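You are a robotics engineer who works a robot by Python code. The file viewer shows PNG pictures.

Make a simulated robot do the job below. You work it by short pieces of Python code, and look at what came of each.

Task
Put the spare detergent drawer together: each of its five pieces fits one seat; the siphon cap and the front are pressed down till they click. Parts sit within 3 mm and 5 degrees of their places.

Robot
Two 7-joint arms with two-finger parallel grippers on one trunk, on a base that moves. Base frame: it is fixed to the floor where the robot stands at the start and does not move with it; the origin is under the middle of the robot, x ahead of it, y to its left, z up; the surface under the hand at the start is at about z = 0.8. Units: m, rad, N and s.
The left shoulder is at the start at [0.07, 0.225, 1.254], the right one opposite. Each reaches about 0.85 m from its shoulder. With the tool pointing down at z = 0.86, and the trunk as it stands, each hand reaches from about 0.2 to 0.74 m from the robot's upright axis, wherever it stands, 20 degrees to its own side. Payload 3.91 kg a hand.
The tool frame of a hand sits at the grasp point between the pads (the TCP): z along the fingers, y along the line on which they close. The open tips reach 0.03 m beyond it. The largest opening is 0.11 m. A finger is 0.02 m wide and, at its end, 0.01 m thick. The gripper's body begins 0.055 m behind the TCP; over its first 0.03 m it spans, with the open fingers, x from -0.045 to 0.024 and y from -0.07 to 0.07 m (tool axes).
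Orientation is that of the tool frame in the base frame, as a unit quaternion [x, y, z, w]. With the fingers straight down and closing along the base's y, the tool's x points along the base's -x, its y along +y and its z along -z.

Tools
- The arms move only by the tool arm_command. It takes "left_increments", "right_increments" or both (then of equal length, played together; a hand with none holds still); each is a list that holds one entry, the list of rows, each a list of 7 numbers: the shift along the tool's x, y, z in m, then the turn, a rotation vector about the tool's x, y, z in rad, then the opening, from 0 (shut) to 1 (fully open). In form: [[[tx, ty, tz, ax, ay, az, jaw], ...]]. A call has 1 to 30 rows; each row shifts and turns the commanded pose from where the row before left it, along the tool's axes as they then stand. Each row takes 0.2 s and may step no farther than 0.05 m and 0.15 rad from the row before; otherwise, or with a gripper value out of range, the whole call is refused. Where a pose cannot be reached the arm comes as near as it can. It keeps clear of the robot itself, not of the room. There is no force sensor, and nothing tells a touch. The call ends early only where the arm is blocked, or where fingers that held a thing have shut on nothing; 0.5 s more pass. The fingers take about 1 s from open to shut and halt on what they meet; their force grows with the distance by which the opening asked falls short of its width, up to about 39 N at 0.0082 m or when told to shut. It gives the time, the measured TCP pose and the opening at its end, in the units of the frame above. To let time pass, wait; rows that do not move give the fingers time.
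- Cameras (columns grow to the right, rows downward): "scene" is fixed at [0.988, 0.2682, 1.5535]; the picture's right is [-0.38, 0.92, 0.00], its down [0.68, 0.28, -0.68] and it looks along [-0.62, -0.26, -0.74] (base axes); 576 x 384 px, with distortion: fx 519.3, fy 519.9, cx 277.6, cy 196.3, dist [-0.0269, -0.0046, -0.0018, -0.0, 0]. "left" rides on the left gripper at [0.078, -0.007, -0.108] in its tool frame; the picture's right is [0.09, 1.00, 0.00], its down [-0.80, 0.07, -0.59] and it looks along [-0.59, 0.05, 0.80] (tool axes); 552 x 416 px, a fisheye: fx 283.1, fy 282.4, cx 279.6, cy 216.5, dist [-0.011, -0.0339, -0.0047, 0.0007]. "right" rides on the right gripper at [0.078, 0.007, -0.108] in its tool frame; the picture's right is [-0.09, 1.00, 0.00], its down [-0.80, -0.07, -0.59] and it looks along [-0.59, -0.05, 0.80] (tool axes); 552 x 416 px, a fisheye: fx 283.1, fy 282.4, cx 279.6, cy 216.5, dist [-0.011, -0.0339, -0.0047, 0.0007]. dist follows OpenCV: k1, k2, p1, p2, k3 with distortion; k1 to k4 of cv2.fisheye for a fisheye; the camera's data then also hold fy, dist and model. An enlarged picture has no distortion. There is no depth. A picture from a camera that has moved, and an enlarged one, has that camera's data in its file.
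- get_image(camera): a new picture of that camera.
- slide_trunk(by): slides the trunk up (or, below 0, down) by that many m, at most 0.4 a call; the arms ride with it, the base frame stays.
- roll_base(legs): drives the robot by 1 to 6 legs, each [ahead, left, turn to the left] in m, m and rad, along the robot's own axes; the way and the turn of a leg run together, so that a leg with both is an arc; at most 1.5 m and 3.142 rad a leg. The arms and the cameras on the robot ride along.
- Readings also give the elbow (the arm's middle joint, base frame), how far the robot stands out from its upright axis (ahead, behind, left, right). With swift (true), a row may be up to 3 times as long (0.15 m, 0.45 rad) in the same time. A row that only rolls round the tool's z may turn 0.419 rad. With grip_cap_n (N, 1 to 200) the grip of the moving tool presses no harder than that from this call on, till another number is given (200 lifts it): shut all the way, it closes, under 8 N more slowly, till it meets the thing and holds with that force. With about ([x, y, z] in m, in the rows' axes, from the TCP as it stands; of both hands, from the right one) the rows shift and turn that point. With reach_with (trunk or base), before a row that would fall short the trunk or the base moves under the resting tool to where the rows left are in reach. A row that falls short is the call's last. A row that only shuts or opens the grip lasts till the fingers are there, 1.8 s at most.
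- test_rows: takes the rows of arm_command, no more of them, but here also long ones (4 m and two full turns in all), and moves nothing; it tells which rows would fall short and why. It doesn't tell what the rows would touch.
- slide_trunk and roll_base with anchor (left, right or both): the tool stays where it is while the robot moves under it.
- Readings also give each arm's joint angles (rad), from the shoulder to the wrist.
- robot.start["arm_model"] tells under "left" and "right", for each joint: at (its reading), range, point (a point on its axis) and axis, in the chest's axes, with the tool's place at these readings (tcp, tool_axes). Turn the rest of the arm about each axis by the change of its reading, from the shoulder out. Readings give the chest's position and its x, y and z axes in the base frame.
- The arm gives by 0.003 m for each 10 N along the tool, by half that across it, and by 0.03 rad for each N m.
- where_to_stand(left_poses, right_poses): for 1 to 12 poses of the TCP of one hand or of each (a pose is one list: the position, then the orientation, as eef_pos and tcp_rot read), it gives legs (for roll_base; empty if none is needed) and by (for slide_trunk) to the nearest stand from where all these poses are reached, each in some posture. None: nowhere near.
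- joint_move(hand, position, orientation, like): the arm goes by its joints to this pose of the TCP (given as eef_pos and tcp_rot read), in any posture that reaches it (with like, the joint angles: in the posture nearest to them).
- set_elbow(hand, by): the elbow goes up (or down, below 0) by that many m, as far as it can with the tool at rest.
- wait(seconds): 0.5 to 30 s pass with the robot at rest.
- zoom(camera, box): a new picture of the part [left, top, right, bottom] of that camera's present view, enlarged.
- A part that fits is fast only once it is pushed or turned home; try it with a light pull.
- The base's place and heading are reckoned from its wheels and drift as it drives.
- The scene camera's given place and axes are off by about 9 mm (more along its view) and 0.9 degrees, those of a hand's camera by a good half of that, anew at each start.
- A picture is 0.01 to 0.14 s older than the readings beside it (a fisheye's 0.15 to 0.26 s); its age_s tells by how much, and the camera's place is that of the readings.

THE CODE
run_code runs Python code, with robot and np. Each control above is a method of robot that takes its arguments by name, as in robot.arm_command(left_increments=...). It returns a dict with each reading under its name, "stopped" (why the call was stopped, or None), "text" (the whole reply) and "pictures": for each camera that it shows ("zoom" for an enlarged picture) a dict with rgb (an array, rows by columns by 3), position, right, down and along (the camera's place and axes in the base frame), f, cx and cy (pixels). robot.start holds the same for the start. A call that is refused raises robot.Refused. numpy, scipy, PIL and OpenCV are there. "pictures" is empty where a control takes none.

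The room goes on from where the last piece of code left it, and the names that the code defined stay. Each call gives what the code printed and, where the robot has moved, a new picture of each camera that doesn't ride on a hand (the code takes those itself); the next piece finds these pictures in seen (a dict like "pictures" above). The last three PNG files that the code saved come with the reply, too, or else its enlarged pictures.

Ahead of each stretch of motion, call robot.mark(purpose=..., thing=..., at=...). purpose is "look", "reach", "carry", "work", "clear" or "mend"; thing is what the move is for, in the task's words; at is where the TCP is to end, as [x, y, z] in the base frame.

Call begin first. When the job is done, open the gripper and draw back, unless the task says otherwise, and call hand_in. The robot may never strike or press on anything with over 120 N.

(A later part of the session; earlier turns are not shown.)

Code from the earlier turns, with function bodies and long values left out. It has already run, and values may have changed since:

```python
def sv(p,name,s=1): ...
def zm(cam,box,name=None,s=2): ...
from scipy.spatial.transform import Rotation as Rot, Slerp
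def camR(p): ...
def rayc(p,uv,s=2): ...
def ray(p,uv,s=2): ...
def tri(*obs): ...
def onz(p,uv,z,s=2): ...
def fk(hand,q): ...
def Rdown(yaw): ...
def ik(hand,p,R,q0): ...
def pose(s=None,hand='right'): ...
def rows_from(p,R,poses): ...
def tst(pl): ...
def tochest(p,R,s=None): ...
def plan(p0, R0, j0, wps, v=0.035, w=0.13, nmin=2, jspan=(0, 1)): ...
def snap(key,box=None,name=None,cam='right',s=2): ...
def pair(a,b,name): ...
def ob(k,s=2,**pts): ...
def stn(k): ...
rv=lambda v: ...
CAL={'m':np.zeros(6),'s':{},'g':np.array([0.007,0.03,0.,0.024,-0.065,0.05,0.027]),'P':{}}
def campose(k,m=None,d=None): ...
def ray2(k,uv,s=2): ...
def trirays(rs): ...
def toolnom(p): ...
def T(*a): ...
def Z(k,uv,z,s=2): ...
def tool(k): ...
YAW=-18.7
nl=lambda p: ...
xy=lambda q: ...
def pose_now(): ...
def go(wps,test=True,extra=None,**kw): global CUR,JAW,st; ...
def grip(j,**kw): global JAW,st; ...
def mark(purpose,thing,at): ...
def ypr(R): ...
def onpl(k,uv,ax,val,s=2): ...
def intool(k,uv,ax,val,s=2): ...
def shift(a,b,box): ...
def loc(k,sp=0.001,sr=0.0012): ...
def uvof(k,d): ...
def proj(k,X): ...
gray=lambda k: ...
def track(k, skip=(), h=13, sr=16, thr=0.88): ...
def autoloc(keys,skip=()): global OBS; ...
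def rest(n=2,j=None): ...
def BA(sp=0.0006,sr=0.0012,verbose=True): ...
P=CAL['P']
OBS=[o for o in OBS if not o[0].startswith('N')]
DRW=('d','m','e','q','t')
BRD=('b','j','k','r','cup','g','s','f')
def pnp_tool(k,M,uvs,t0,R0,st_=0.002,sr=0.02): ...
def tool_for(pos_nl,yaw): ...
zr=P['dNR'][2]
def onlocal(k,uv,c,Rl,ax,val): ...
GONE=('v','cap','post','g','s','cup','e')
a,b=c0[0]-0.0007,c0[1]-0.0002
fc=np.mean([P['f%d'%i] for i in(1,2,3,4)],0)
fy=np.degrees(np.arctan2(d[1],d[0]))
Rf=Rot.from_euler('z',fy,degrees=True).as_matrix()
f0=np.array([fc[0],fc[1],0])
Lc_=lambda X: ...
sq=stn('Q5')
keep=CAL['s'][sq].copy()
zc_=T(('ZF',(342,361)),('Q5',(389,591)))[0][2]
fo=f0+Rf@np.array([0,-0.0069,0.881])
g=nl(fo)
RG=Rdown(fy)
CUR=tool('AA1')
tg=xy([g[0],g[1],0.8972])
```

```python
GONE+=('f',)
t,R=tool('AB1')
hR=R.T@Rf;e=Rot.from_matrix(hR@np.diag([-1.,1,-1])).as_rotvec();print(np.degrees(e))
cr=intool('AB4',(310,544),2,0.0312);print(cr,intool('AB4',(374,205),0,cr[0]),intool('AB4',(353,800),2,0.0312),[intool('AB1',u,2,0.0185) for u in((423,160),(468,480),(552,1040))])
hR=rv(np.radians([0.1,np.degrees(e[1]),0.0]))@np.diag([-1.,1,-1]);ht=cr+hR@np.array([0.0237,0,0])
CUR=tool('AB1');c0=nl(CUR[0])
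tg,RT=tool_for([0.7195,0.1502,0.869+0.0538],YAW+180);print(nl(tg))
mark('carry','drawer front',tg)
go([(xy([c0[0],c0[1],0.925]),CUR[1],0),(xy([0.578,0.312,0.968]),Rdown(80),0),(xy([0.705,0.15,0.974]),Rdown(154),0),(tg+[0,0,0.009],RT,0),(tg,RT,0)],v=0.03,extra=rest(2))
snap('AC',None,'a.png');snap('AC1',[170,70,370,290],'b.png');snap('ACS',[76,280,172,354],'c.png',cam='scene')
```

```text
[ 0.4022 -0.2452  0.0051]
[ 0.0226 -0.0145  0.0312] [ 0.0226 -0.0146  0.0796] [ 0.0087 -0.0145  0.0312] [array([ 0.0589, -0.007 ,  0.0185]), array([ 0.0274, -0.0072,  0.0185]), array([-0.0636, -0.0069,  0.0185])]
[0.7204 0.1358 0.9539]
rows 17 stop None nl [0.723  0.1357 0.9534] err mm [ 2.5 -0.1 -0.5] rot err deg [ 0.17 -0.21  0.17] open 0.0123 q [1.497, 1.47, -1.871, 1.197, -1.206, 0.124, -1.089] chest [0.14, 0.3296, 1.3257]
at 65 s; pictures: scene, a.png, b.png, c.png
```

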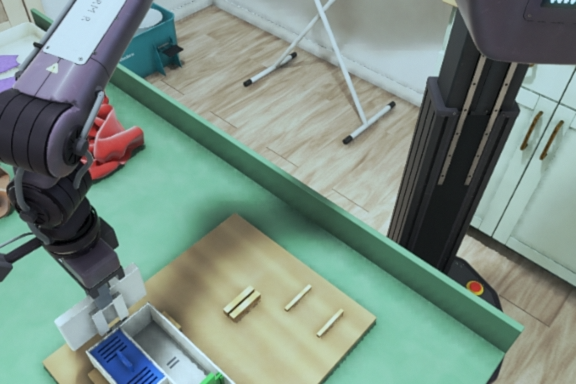

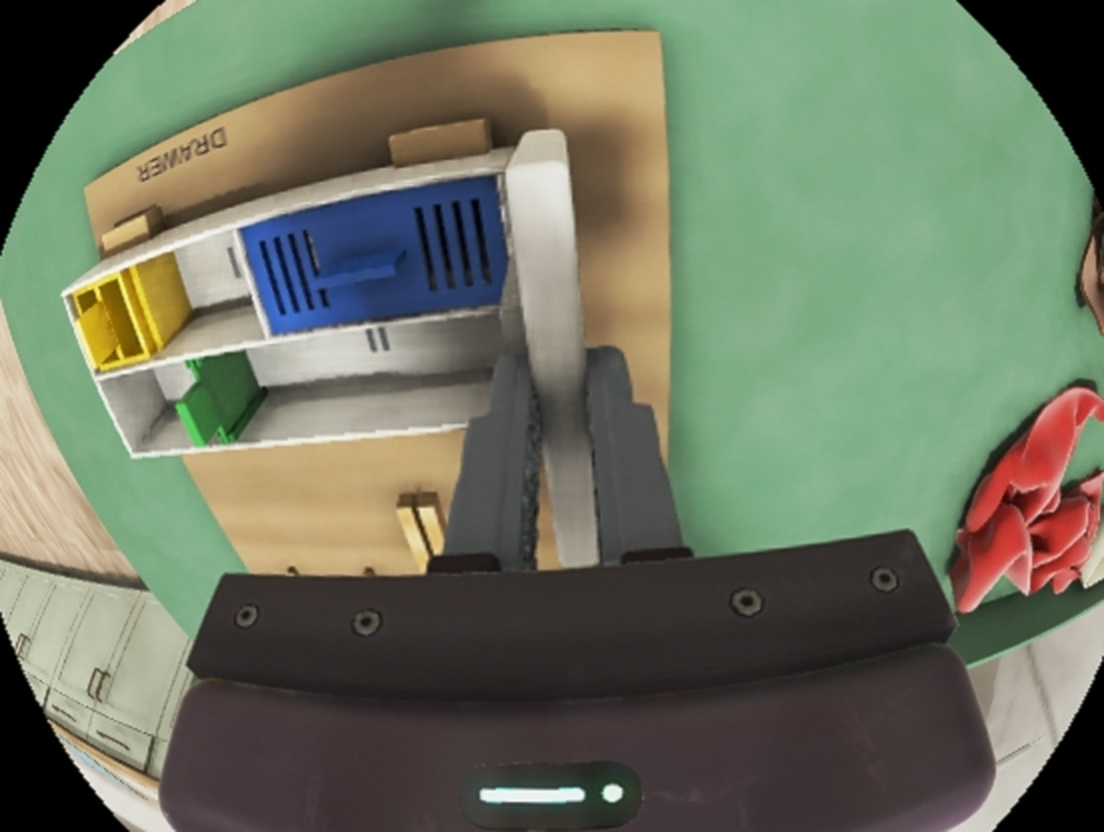

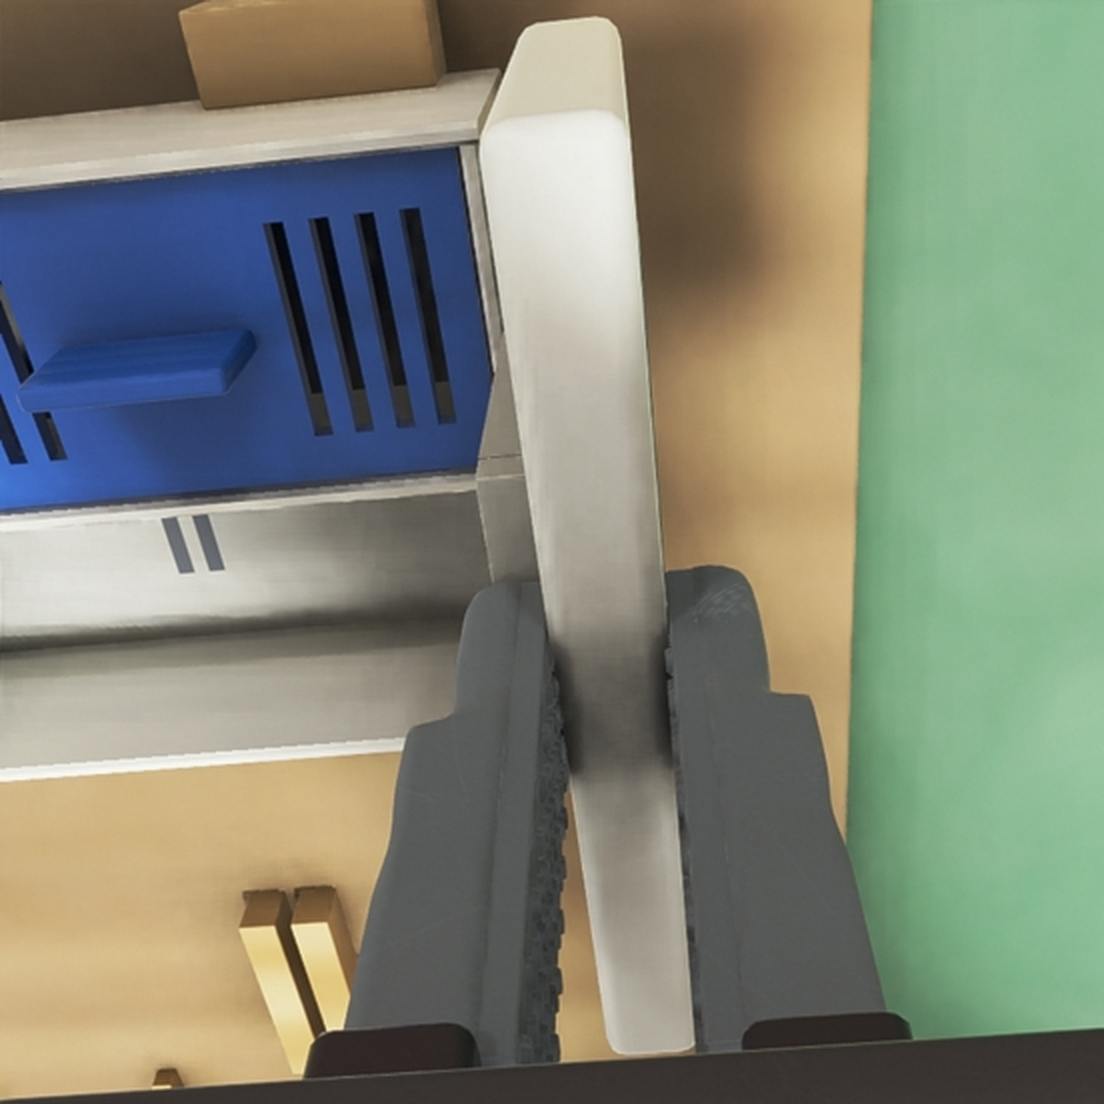

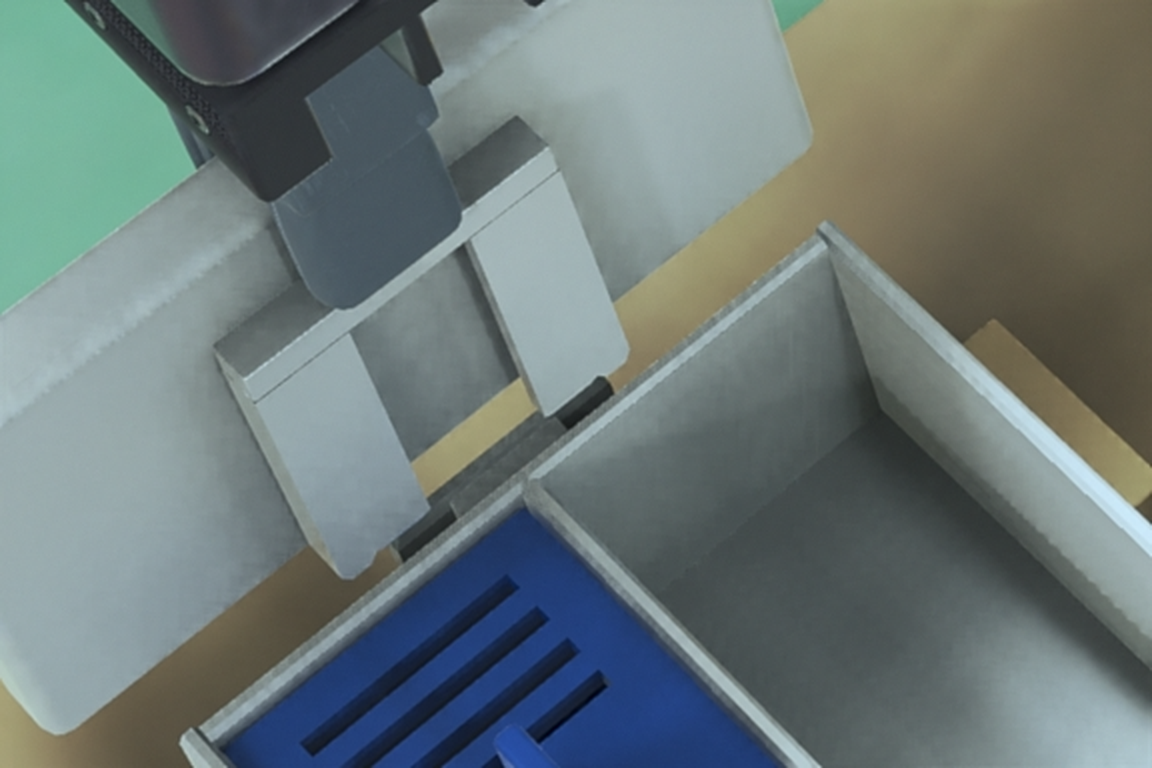

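```python
snap('AC2',[172,62,300,200],'a.png');snap('AC3',[25,100,150,235],'b.png');snap('AC4',[110,105,240,235],'c.png')
```

```text
at 65 s; pictures: a.png, b.png, c.png
```

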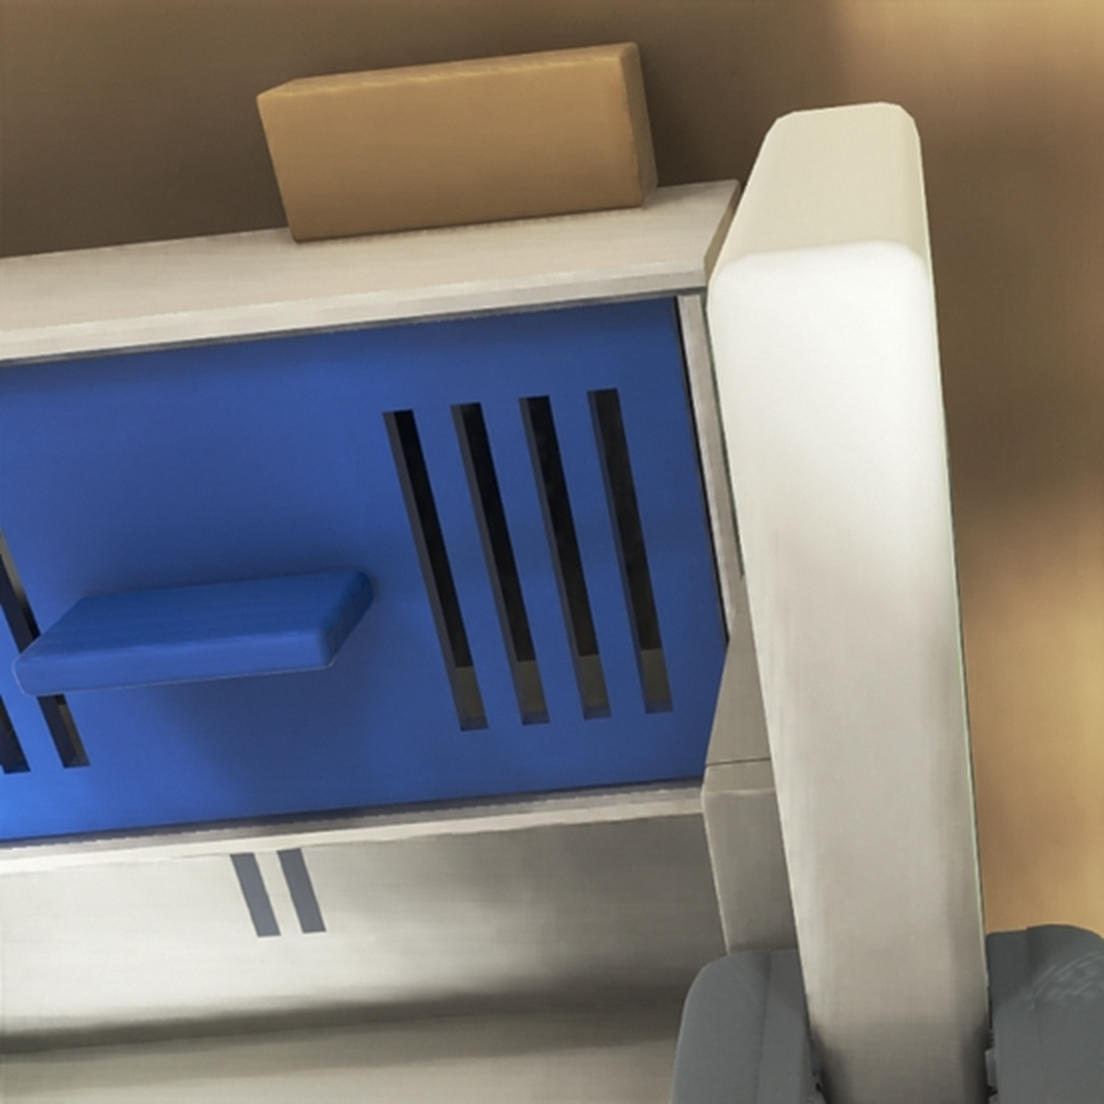

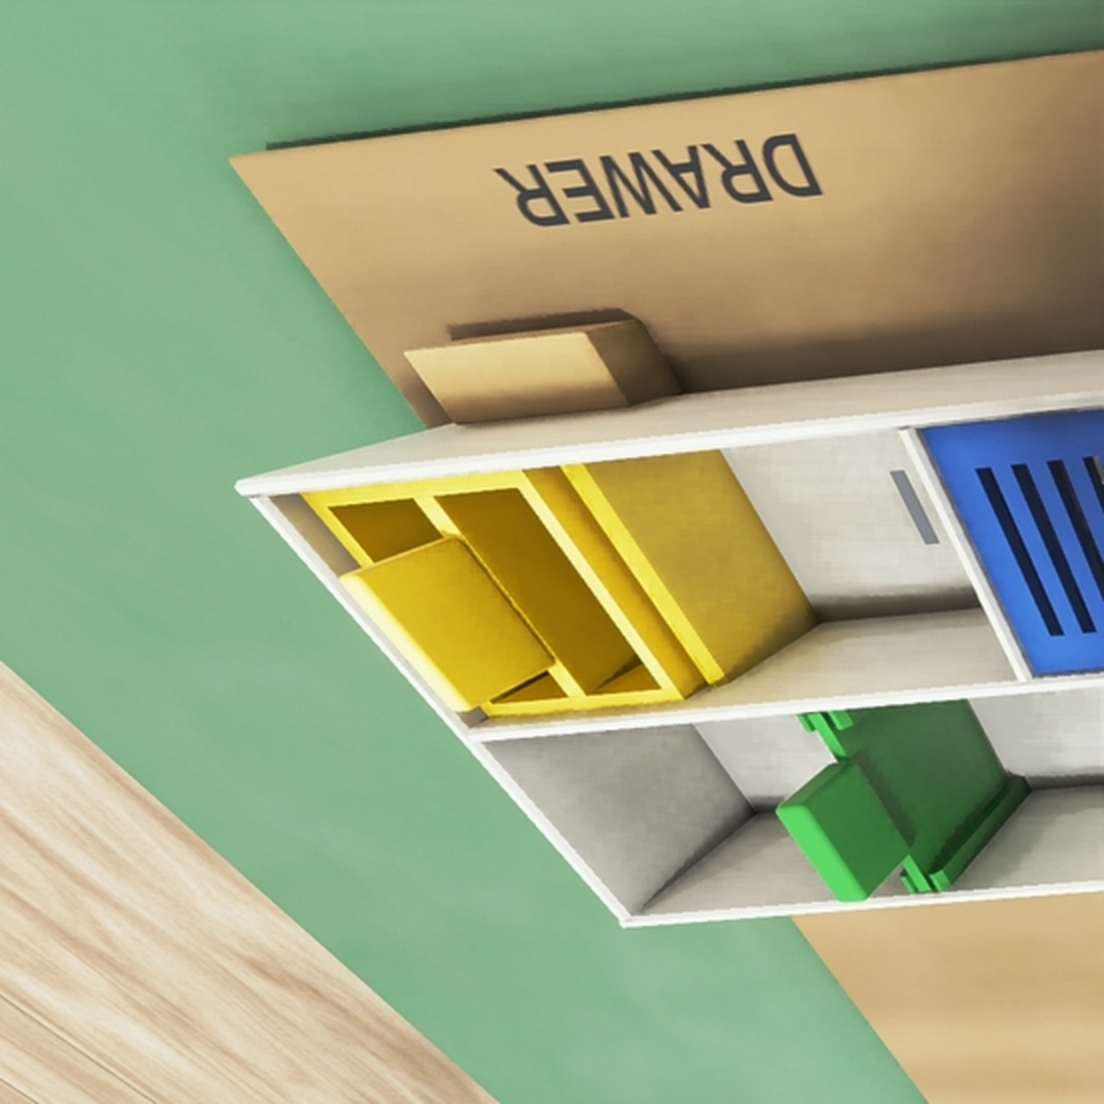

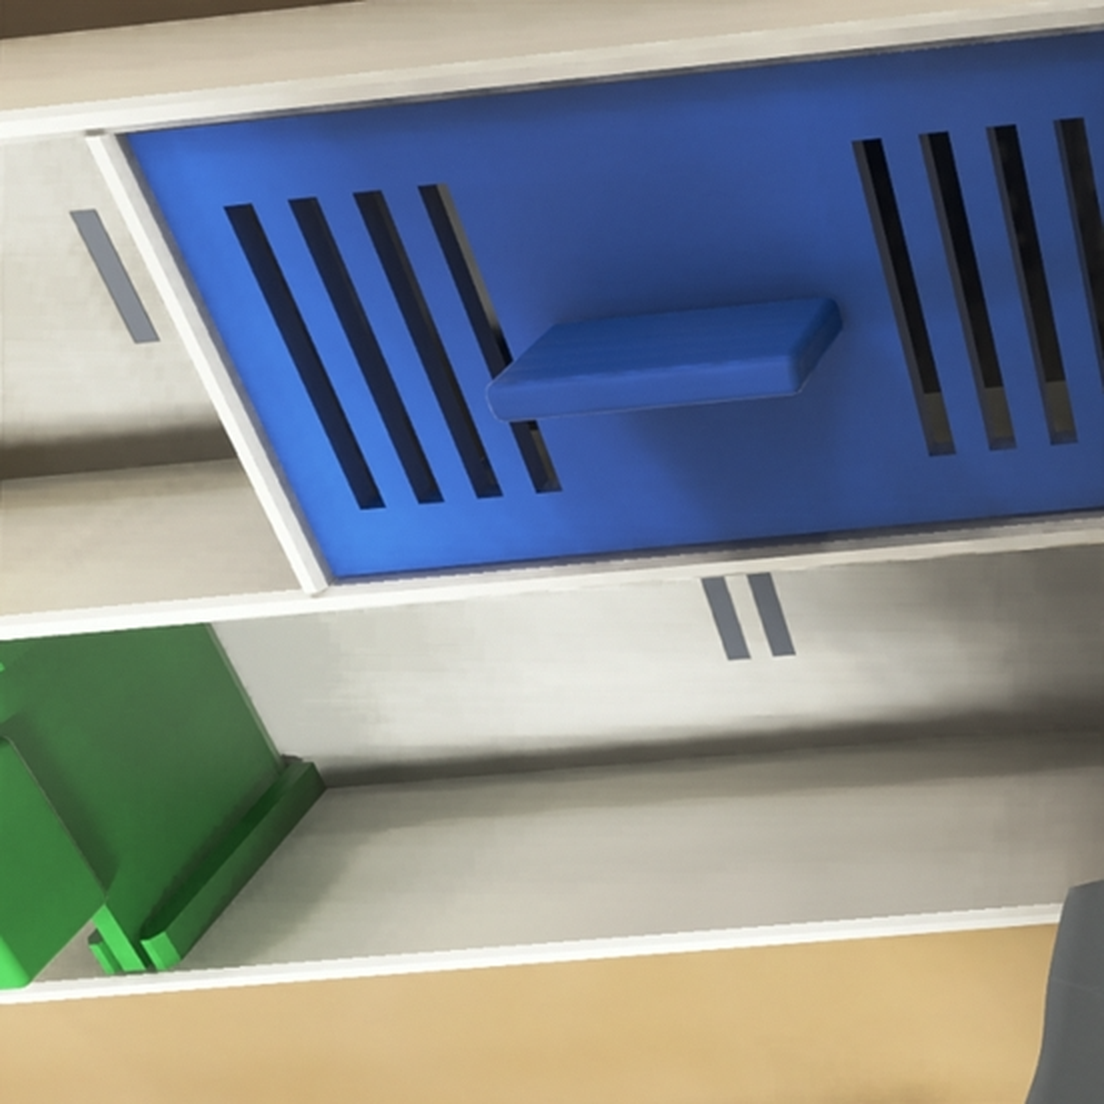

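```python
ob('AC2',dFR=(703,264),m1=(327,931),m2=(258,937));ob('AC3',dFL=(235,485),dNL=(624,926));ob('AC4',m1=(796,654),m2=(728,660))
loc('AC1',sp=0.002)
for o in OBS:
    if o[0].startswith('AC'): print(o[1],(proj(o[0],P[o[1]])-uvof(o[0],o[2])).round(1),end=' ')
print()
for u,w in zip(((329,443),(699,405),(707,654),(373,686)),((617,389),(673,711),(459,731),(382,412))): print(onpl('S1',u,2,0.8605),onpl('AC2',w,2,0.8605))
t,R=tool('AC1')
cr2=intool('AC2',(701,795),2,0.0312);lo=intool('AC2',(744,575),0,cr2[0]);print('corner',cr2,lo,nl(t+R@cr2),nl(t+R@lo))
print('front',nl(t+R@ht),nl(t+R@(ht+hR@[0,0,-0.0538])),np.degrees(nl(Rot.from_matrix(R@hR@Rot.from_euler('z',YAW+180,degrees=True).as_matrix().T).as_rotvec())))
print('plate back edge',[nl(t+R@intool('AC1',u,2,0.0185)) for u in((481,165),(527,480),(608,1035))])
print('front wall',[onpl('AC2',u,2,zr) for u in((678,297),(728,630),(702,296),(742,574))])
print('near wall',[onpl('AC4',u,2,zr+.0005) for u in((10,1002),(1055,924))],'mid',[onpl('AC4',u,2,zr+.0005) for u in((10,638),(1095,545))])
print('scene neck',[onpl('ACS',u,2,0.8615) for u in((556,416),(449,504))],onpl('ACS',(826,220),2,zr),onpl('ACS',(180,740),2,zr))
zb=nl(t+R@ht)[2]
print('scene cap',[onpl('ACS',u,2,zb) for u in((550,147),(243,380))],'lips',[onpl('ACS',u,2,zb-0.0531) for u in((546,418),(429,510))])
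```

```text
loc AC1 n 7 rms 0.82 d [ 0.3 -0.5 -0.2] tool [0.7223 0.1355 0.9535] [   0.71    0.17 -179.89]
dFR [ 1.7 -0.7] m1 [-1.4  0.3] m2 [-0.3  0.2] dFL [ 0.7 -0.5] dNL [1.  0.6] m1 [-1.3  0.2] m2 [-0.2  0.1] 
[0.7626 0.1613 0.8605] [0.7626 0.1612 0.8605]
[0.7287 0.1612 0.8605] [0.7288 0.1612 0.8605]
[0.7287 0.1852 0.8605] [0.7288 0.1855 0.8605]
[0.7626 0.1854 0.8605] [0.7627 0.1853 0.8605]
corner [ 0.0229 -0.0145  0.0312] [ 0.0229 -0.0144  0.0842] [0.7453 0.1501 0.9225] [0.7458 0.1501 0.8695]
front [0.7214 0.15   0.9224] [0.7216 0.1502 0.8686] [ 0.2085 -0.2101  0.1135]
plate back edge [array([0.7814, 0.1427, 0.9354]), array([0.7502, 0.1426, 0.9352]), array([0.6594, 0.1423, 0.9345])]
front wall [array([0.7708, 0.1534, 0.8631]), array([0.7382, 0.1534, 0.8631]), array([0.7707, 0.151 , 0.8631]), array([0.7439, 0.151 , 0.8631])]
near wall [array([0.6649, 0.3286, 0.8636]), array([0.6644, 0.183 , 0.8636])] mid [array([0.718 , 0.2988, 0.8636]), array([0.7176, 0.1678, 0.8636])]
scene neck [array([0.7104, 0.1468, 0.8615]), array([0.7288, 0.1472, 0.8615])] [0.665  0.1504 0.8631] [0.7744 0.1509 0.8631]
scene cap [array([0.6983, 0.1506, 0.9224]), array([0.7463, 0.1504, 0.9224])] lips [array([0.713 , 0.1509, 0.8693]), array([0.7324, 0.1507, 0.8693])]
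at 65 s; pictures: none, as the robot has not moved
```

```python
CUR=tool('AC1');c0=nl(CUR[0]);a,b=c0[0]-0.003,c0[1]-0.0001;RT=CUR[1]
mark('carry','drawer front',xy([a,b,0.939]))
go([(xy([a,b,0.9495]),RT,0),(xy([a,b,0.939]),RT,0)],v=0.004,extra=rest(1))
snap('AD2',[172,62,300,200],'a.png');snap('ADS',[76,280,172,354],'b.png',cam='scene')
```

```text
rows 6 stop None nl [0.7184 0.1362 0.9392] err mm [-0.8  0.8  0.2] rot err deg [-0.03  0.    0.06] open 0.0123 q [1.459, 1.463, -1.881, 1.203, -1.157, 0.134, -1.07] chest [0.14, 0.3292, 1.3257]
at 67 s; pictures: scene, a.png, b.png
```

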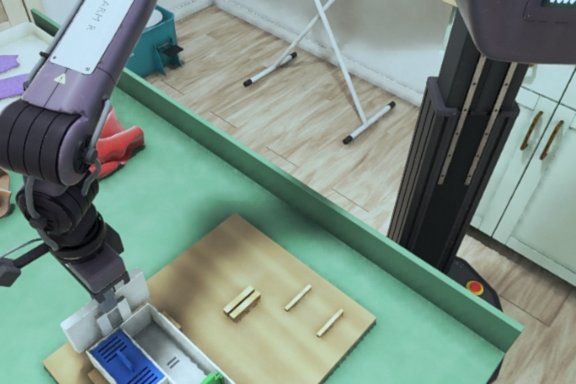

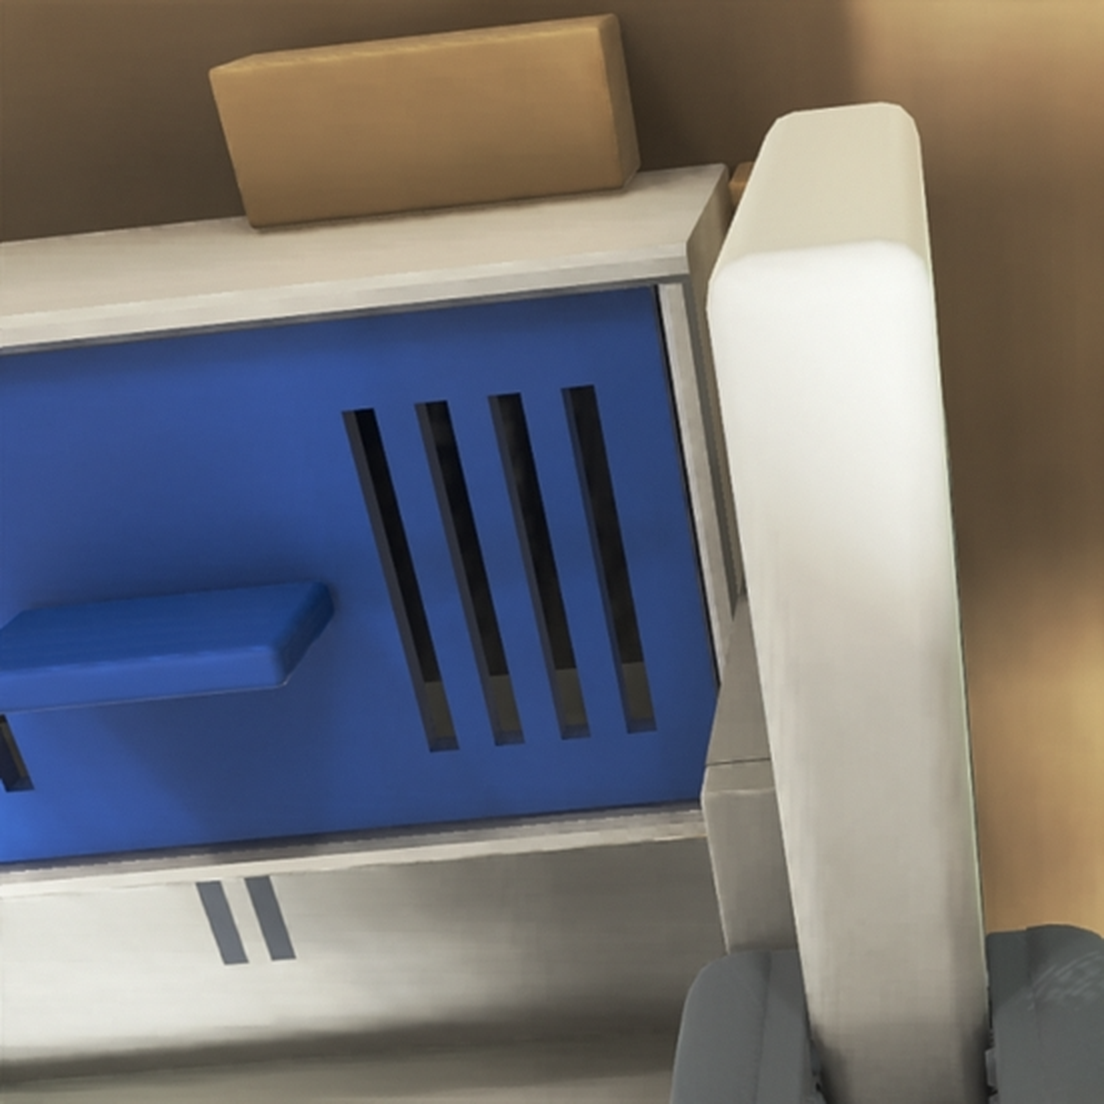

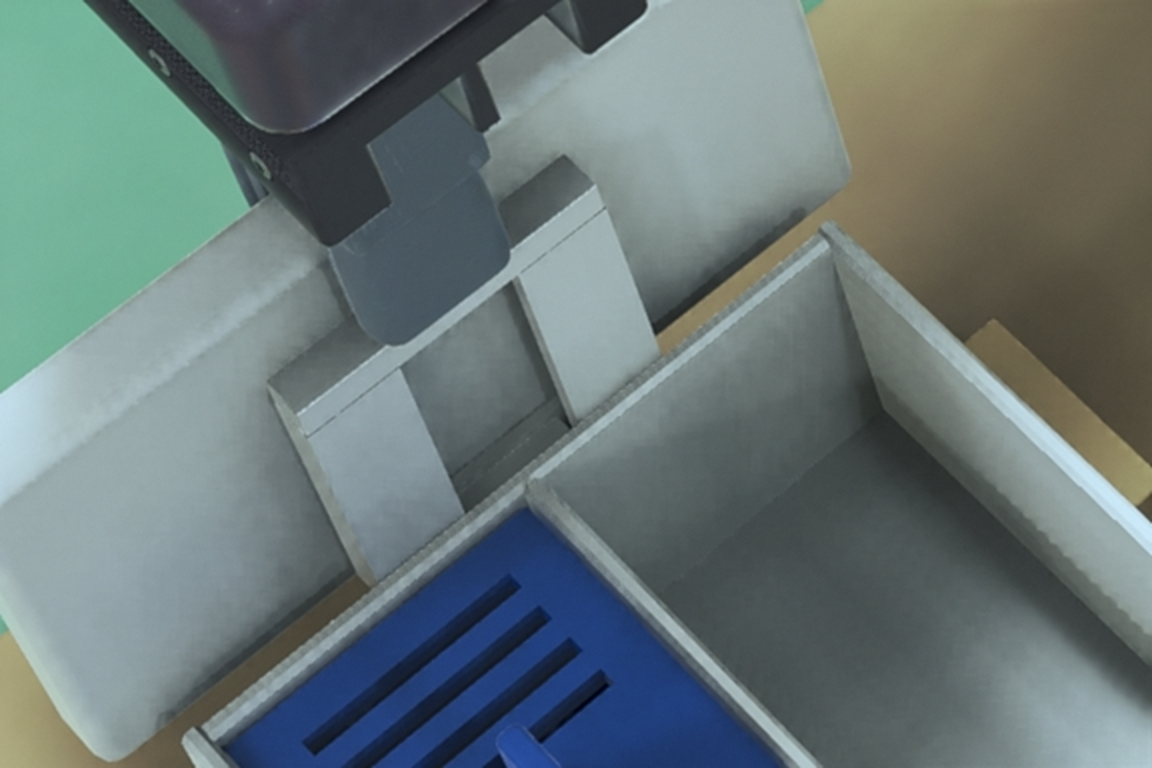

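```python
a+=0.0002
for i,(u,w) in enumerate(zip(((329,443),(699,405),(707,654),(373,686)),((617,389),(673,711),(459,731),(382,412)))):
    CAL['P']['mg%d'%i]=Z('AC2',w,0.8605);ob('AC2',**{'mg%d'%i:w})
for i,w in enumerate(((223,207),(360,510),(444,184),(563,491))):
    CAL['P']['mh%d'%i]=Z('AC4',w,0.8605);ob('AC4',**{'mh%d'%i:w})
mark('work','drawer front',xy([a,b,0.898]))
go([(xy([a,b,0.8915]),RT,0)],v=0.006,extra=rest(2))
snap('AE2',[150,55,300,225],'a.png');snap('AES',[76,280,172,354],'b.png',cam='scene');snap('AE3',[5,100,200,280]);snap('AE',None,'c.png')
autoloc(['AE2','AE3'],skip=BRD+('t','q'))
```

```text
rows 11 stop None nl [0.7178 0.1365 0.8978] err mm [-1.7  1.2  6.3] rot err deg [-0.18  0.21 -0.17] open 0.0123 q [1.342, 1.384, -1.915, 1.119, -1.026, 0.197, -1.042] chest [0.1385, 0.3314, 1.3249]
loc AE2 n 15 rms 0.43 d [ 1.8 -1.1  0.1] tool [0.7196 0.1355 0.8982] [   0.41    0.03 -179.89]
loc AE2 n 15 rms 0.43 d [ 1.8 -1.1  0.1] tool [0.7196 0.1355 0.8982] [   0.41    0.03 -179.89]
['m1', 'm2', 'mg0', 'mg1', 'mg2', 'mg3', 'mh3', 'dNL', 'dFL', 'mg0', 'mg2', 'mg3', 'mh0', 'mh1', 'mh3']
at 69 s; pictures: scene, a.png, b.png, c.png
```

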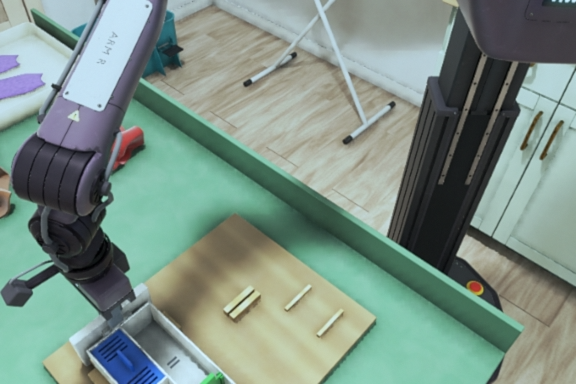

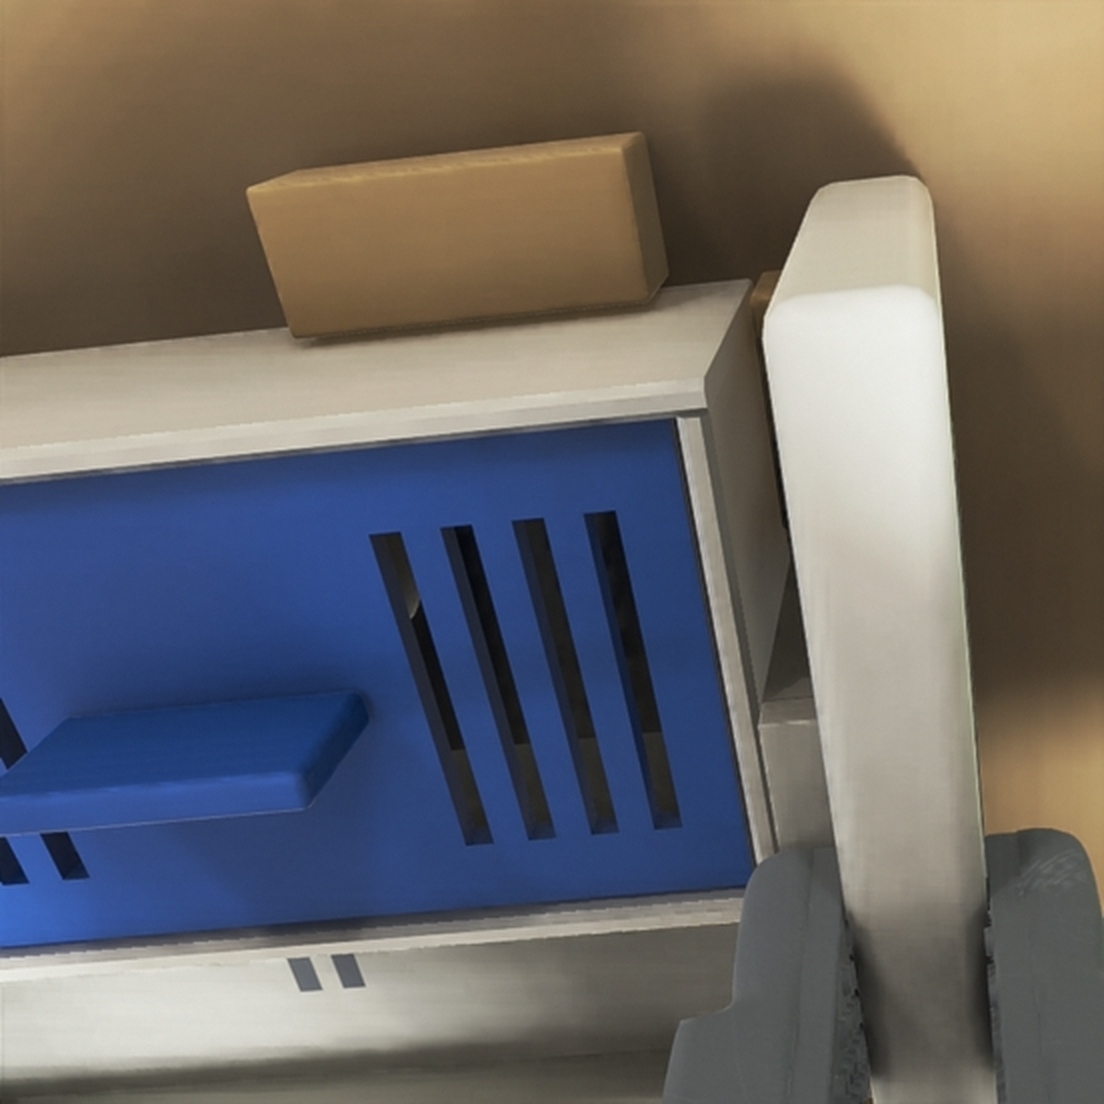

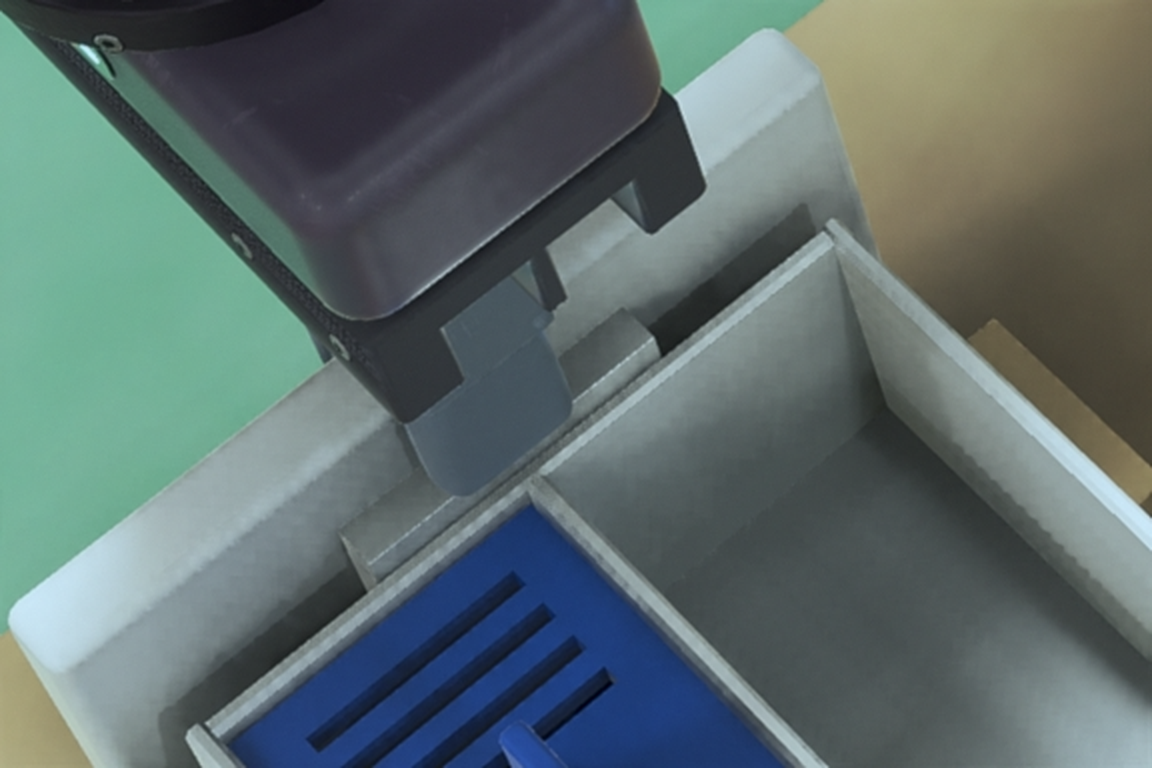

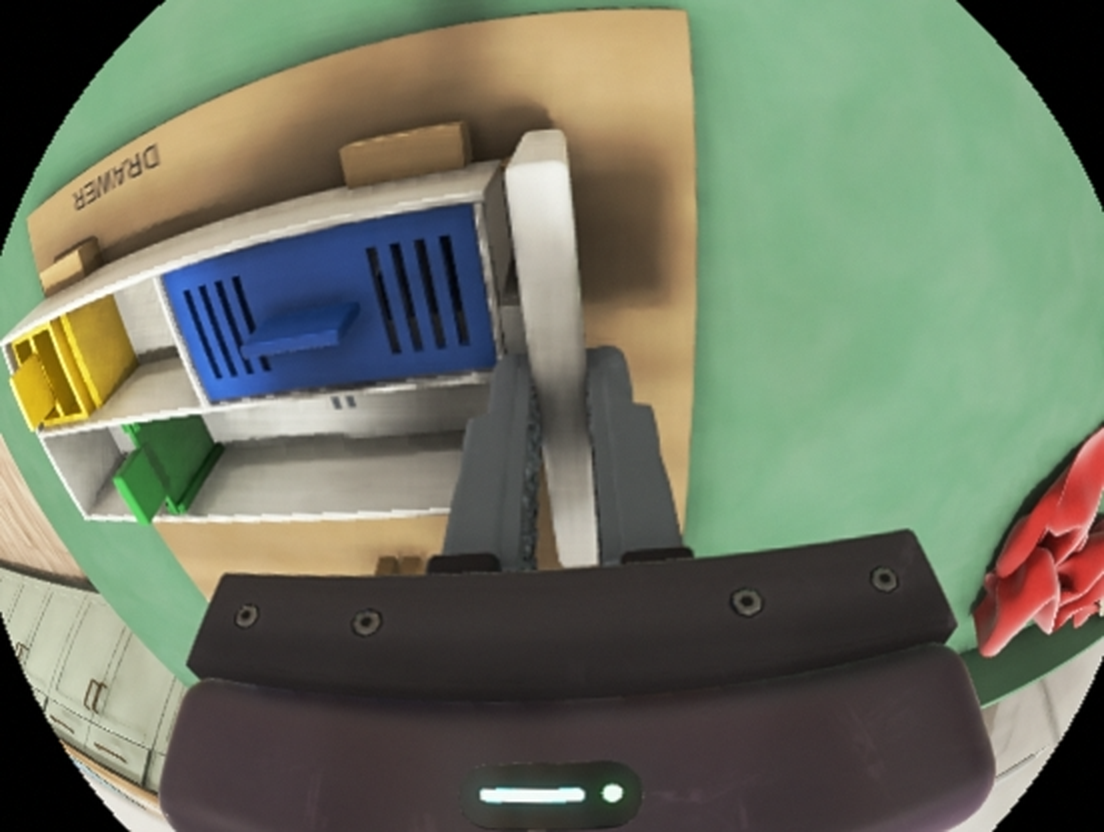

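```python
mark('work','drawer front',xy([a,b,0.9007]))
go([(xy([a,b,0.9007]),RT,0)],v=0.004,extra=rest(2))
snap('AF2',[150,55,300,225]);snap('AFS',[76,280,172,354],'b.png',cam='scene');snap('AF3',[5,100,200,280])
autoloc(['AF2','AF3'],skip=BRD+('t','q'))
print('grate',shift('AE2','AF2',(170,245,350,430)),'block',shift('AE2','AF2',(110,55,340,130)),'front',shift('AE2','AF2',(385,80,480,180)))
pair('AE2','AF2','a.png')
```

```text
rows 6 stop None nl [0.719  0.137  0.9003] err mm [-0.4  1.6 -0.4] rot err deg [-0.26 -0.03 -0.06] open 0.0123 q [1.353, 1.403, -1.908, 1.152, -1.035, 0.173, -1.033] chest [0.1413, 0.3297, 1.3247]
loc AF2 n 16 rms 0.56 d [ 1.3 -1.4 -1.6] tool [0.7197 0.1355 0.8987] [   0.74   -0.17 -179.87]
loc AF2 n 15 rms 0.44 d [ 1.3 -1.4 -1.5] tool [0.7197 0.1354 0.8988] [   0.8    -0.23 -179.86]
['m2', 'mg0', 'mg1', 'mg2', 'mg3', 'mh3', 'dNL', 'dFL', 'mg0', 'mg2', 'mg3', 'mh0', 'mh1', 'mh2', 'mh3']
grate (array([0.0585, 0.0313], dtype=float32), 0.9987425688053723) block (array([ 0.6965, -0.2444], dtype=float32), 0.9946744389379684) front (array([-0.0169,  0.0033], dtype=float32), 0.9998708429917307)
at 70 s; pictures: scene, b.png, a.png
```

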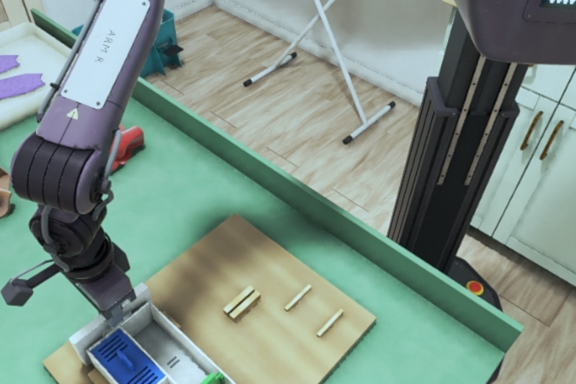

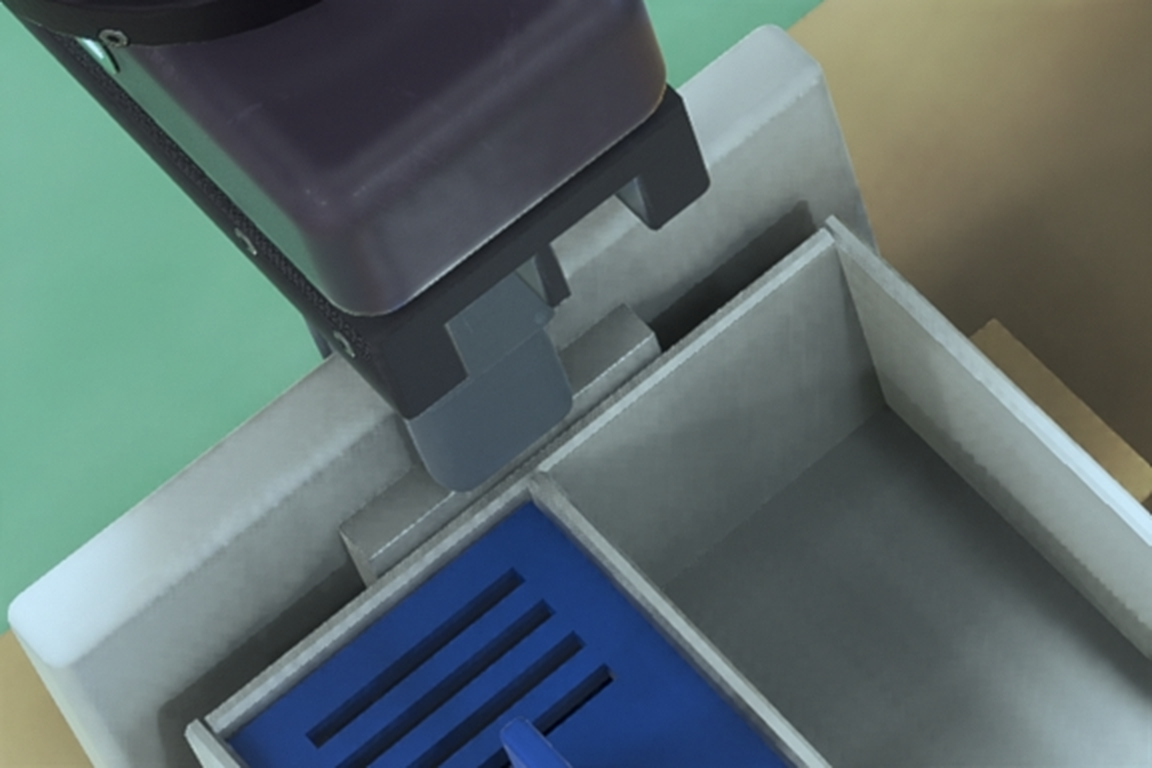

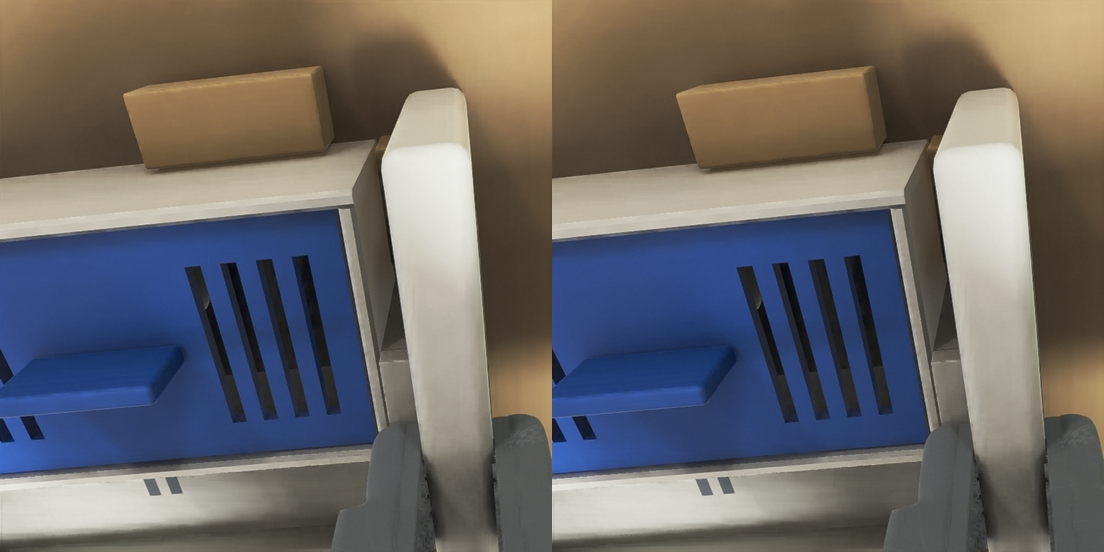

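```python
tg=xy([0.70,0.10,1.0])
mark('clear','drawer front',tg)
go([(xy([a,b,0.898]),RT,0)],v=0.005,nmin=1,extra=rest(1,0.3))
go([(xy([a,b,0.93]),RT,0.35),(tg,RT,1.0)],v=0.028,extra=rest(2,1.0))
snap('AG',None,'a.png');snap('AG1',[60,50,290,220],'b.png');snap('AGS',[60,270,240,384],'c.png',cam='scene')
autoloc(['AG1'],skip=BRD+('t','q'))
```

```text
rows 3 stop None nl [0.7186 0.1374 0.8979] err mm [-0.9  2.  -0.1] rot err deg [ 0.1  -0.09 -0.05] open 0.0329 q [1.344, 1.398, -1.909, 1.143, -1.021, 0.185, -1.035] chest [0.1404, 0.3291, 1.3256]
rows 8 stop None nl [0.7    0.1004 0.9998] err mm [-0.   0.4 -0.2] rot err deg [-0.02 -0.11  0.28] open 0.1096 q [1.525, 1.635, -1.733, 1.312, -1.36, 0.052, -1.164] chest [0.1404, 0.329, 1.3256]
loc AG1 n 8 rms 0.63 d [ 1.  -0.9  0.2] tool [0.6995 0.1    0.9993] [   0.81    0.16 -179.56]
loc AG1 n 7 rms 0.46 d [ 0.8 -0.8  0.1] tool [0.6993 0.1001 0.9992] [   0.81    0.16 -179.59]
['dNL', 'mg2', 'mg3', 'mh0', 'mh1', 'mh2', 'mh3']
at 73 s; pictures: scene, a.png, b.png, c.png
```

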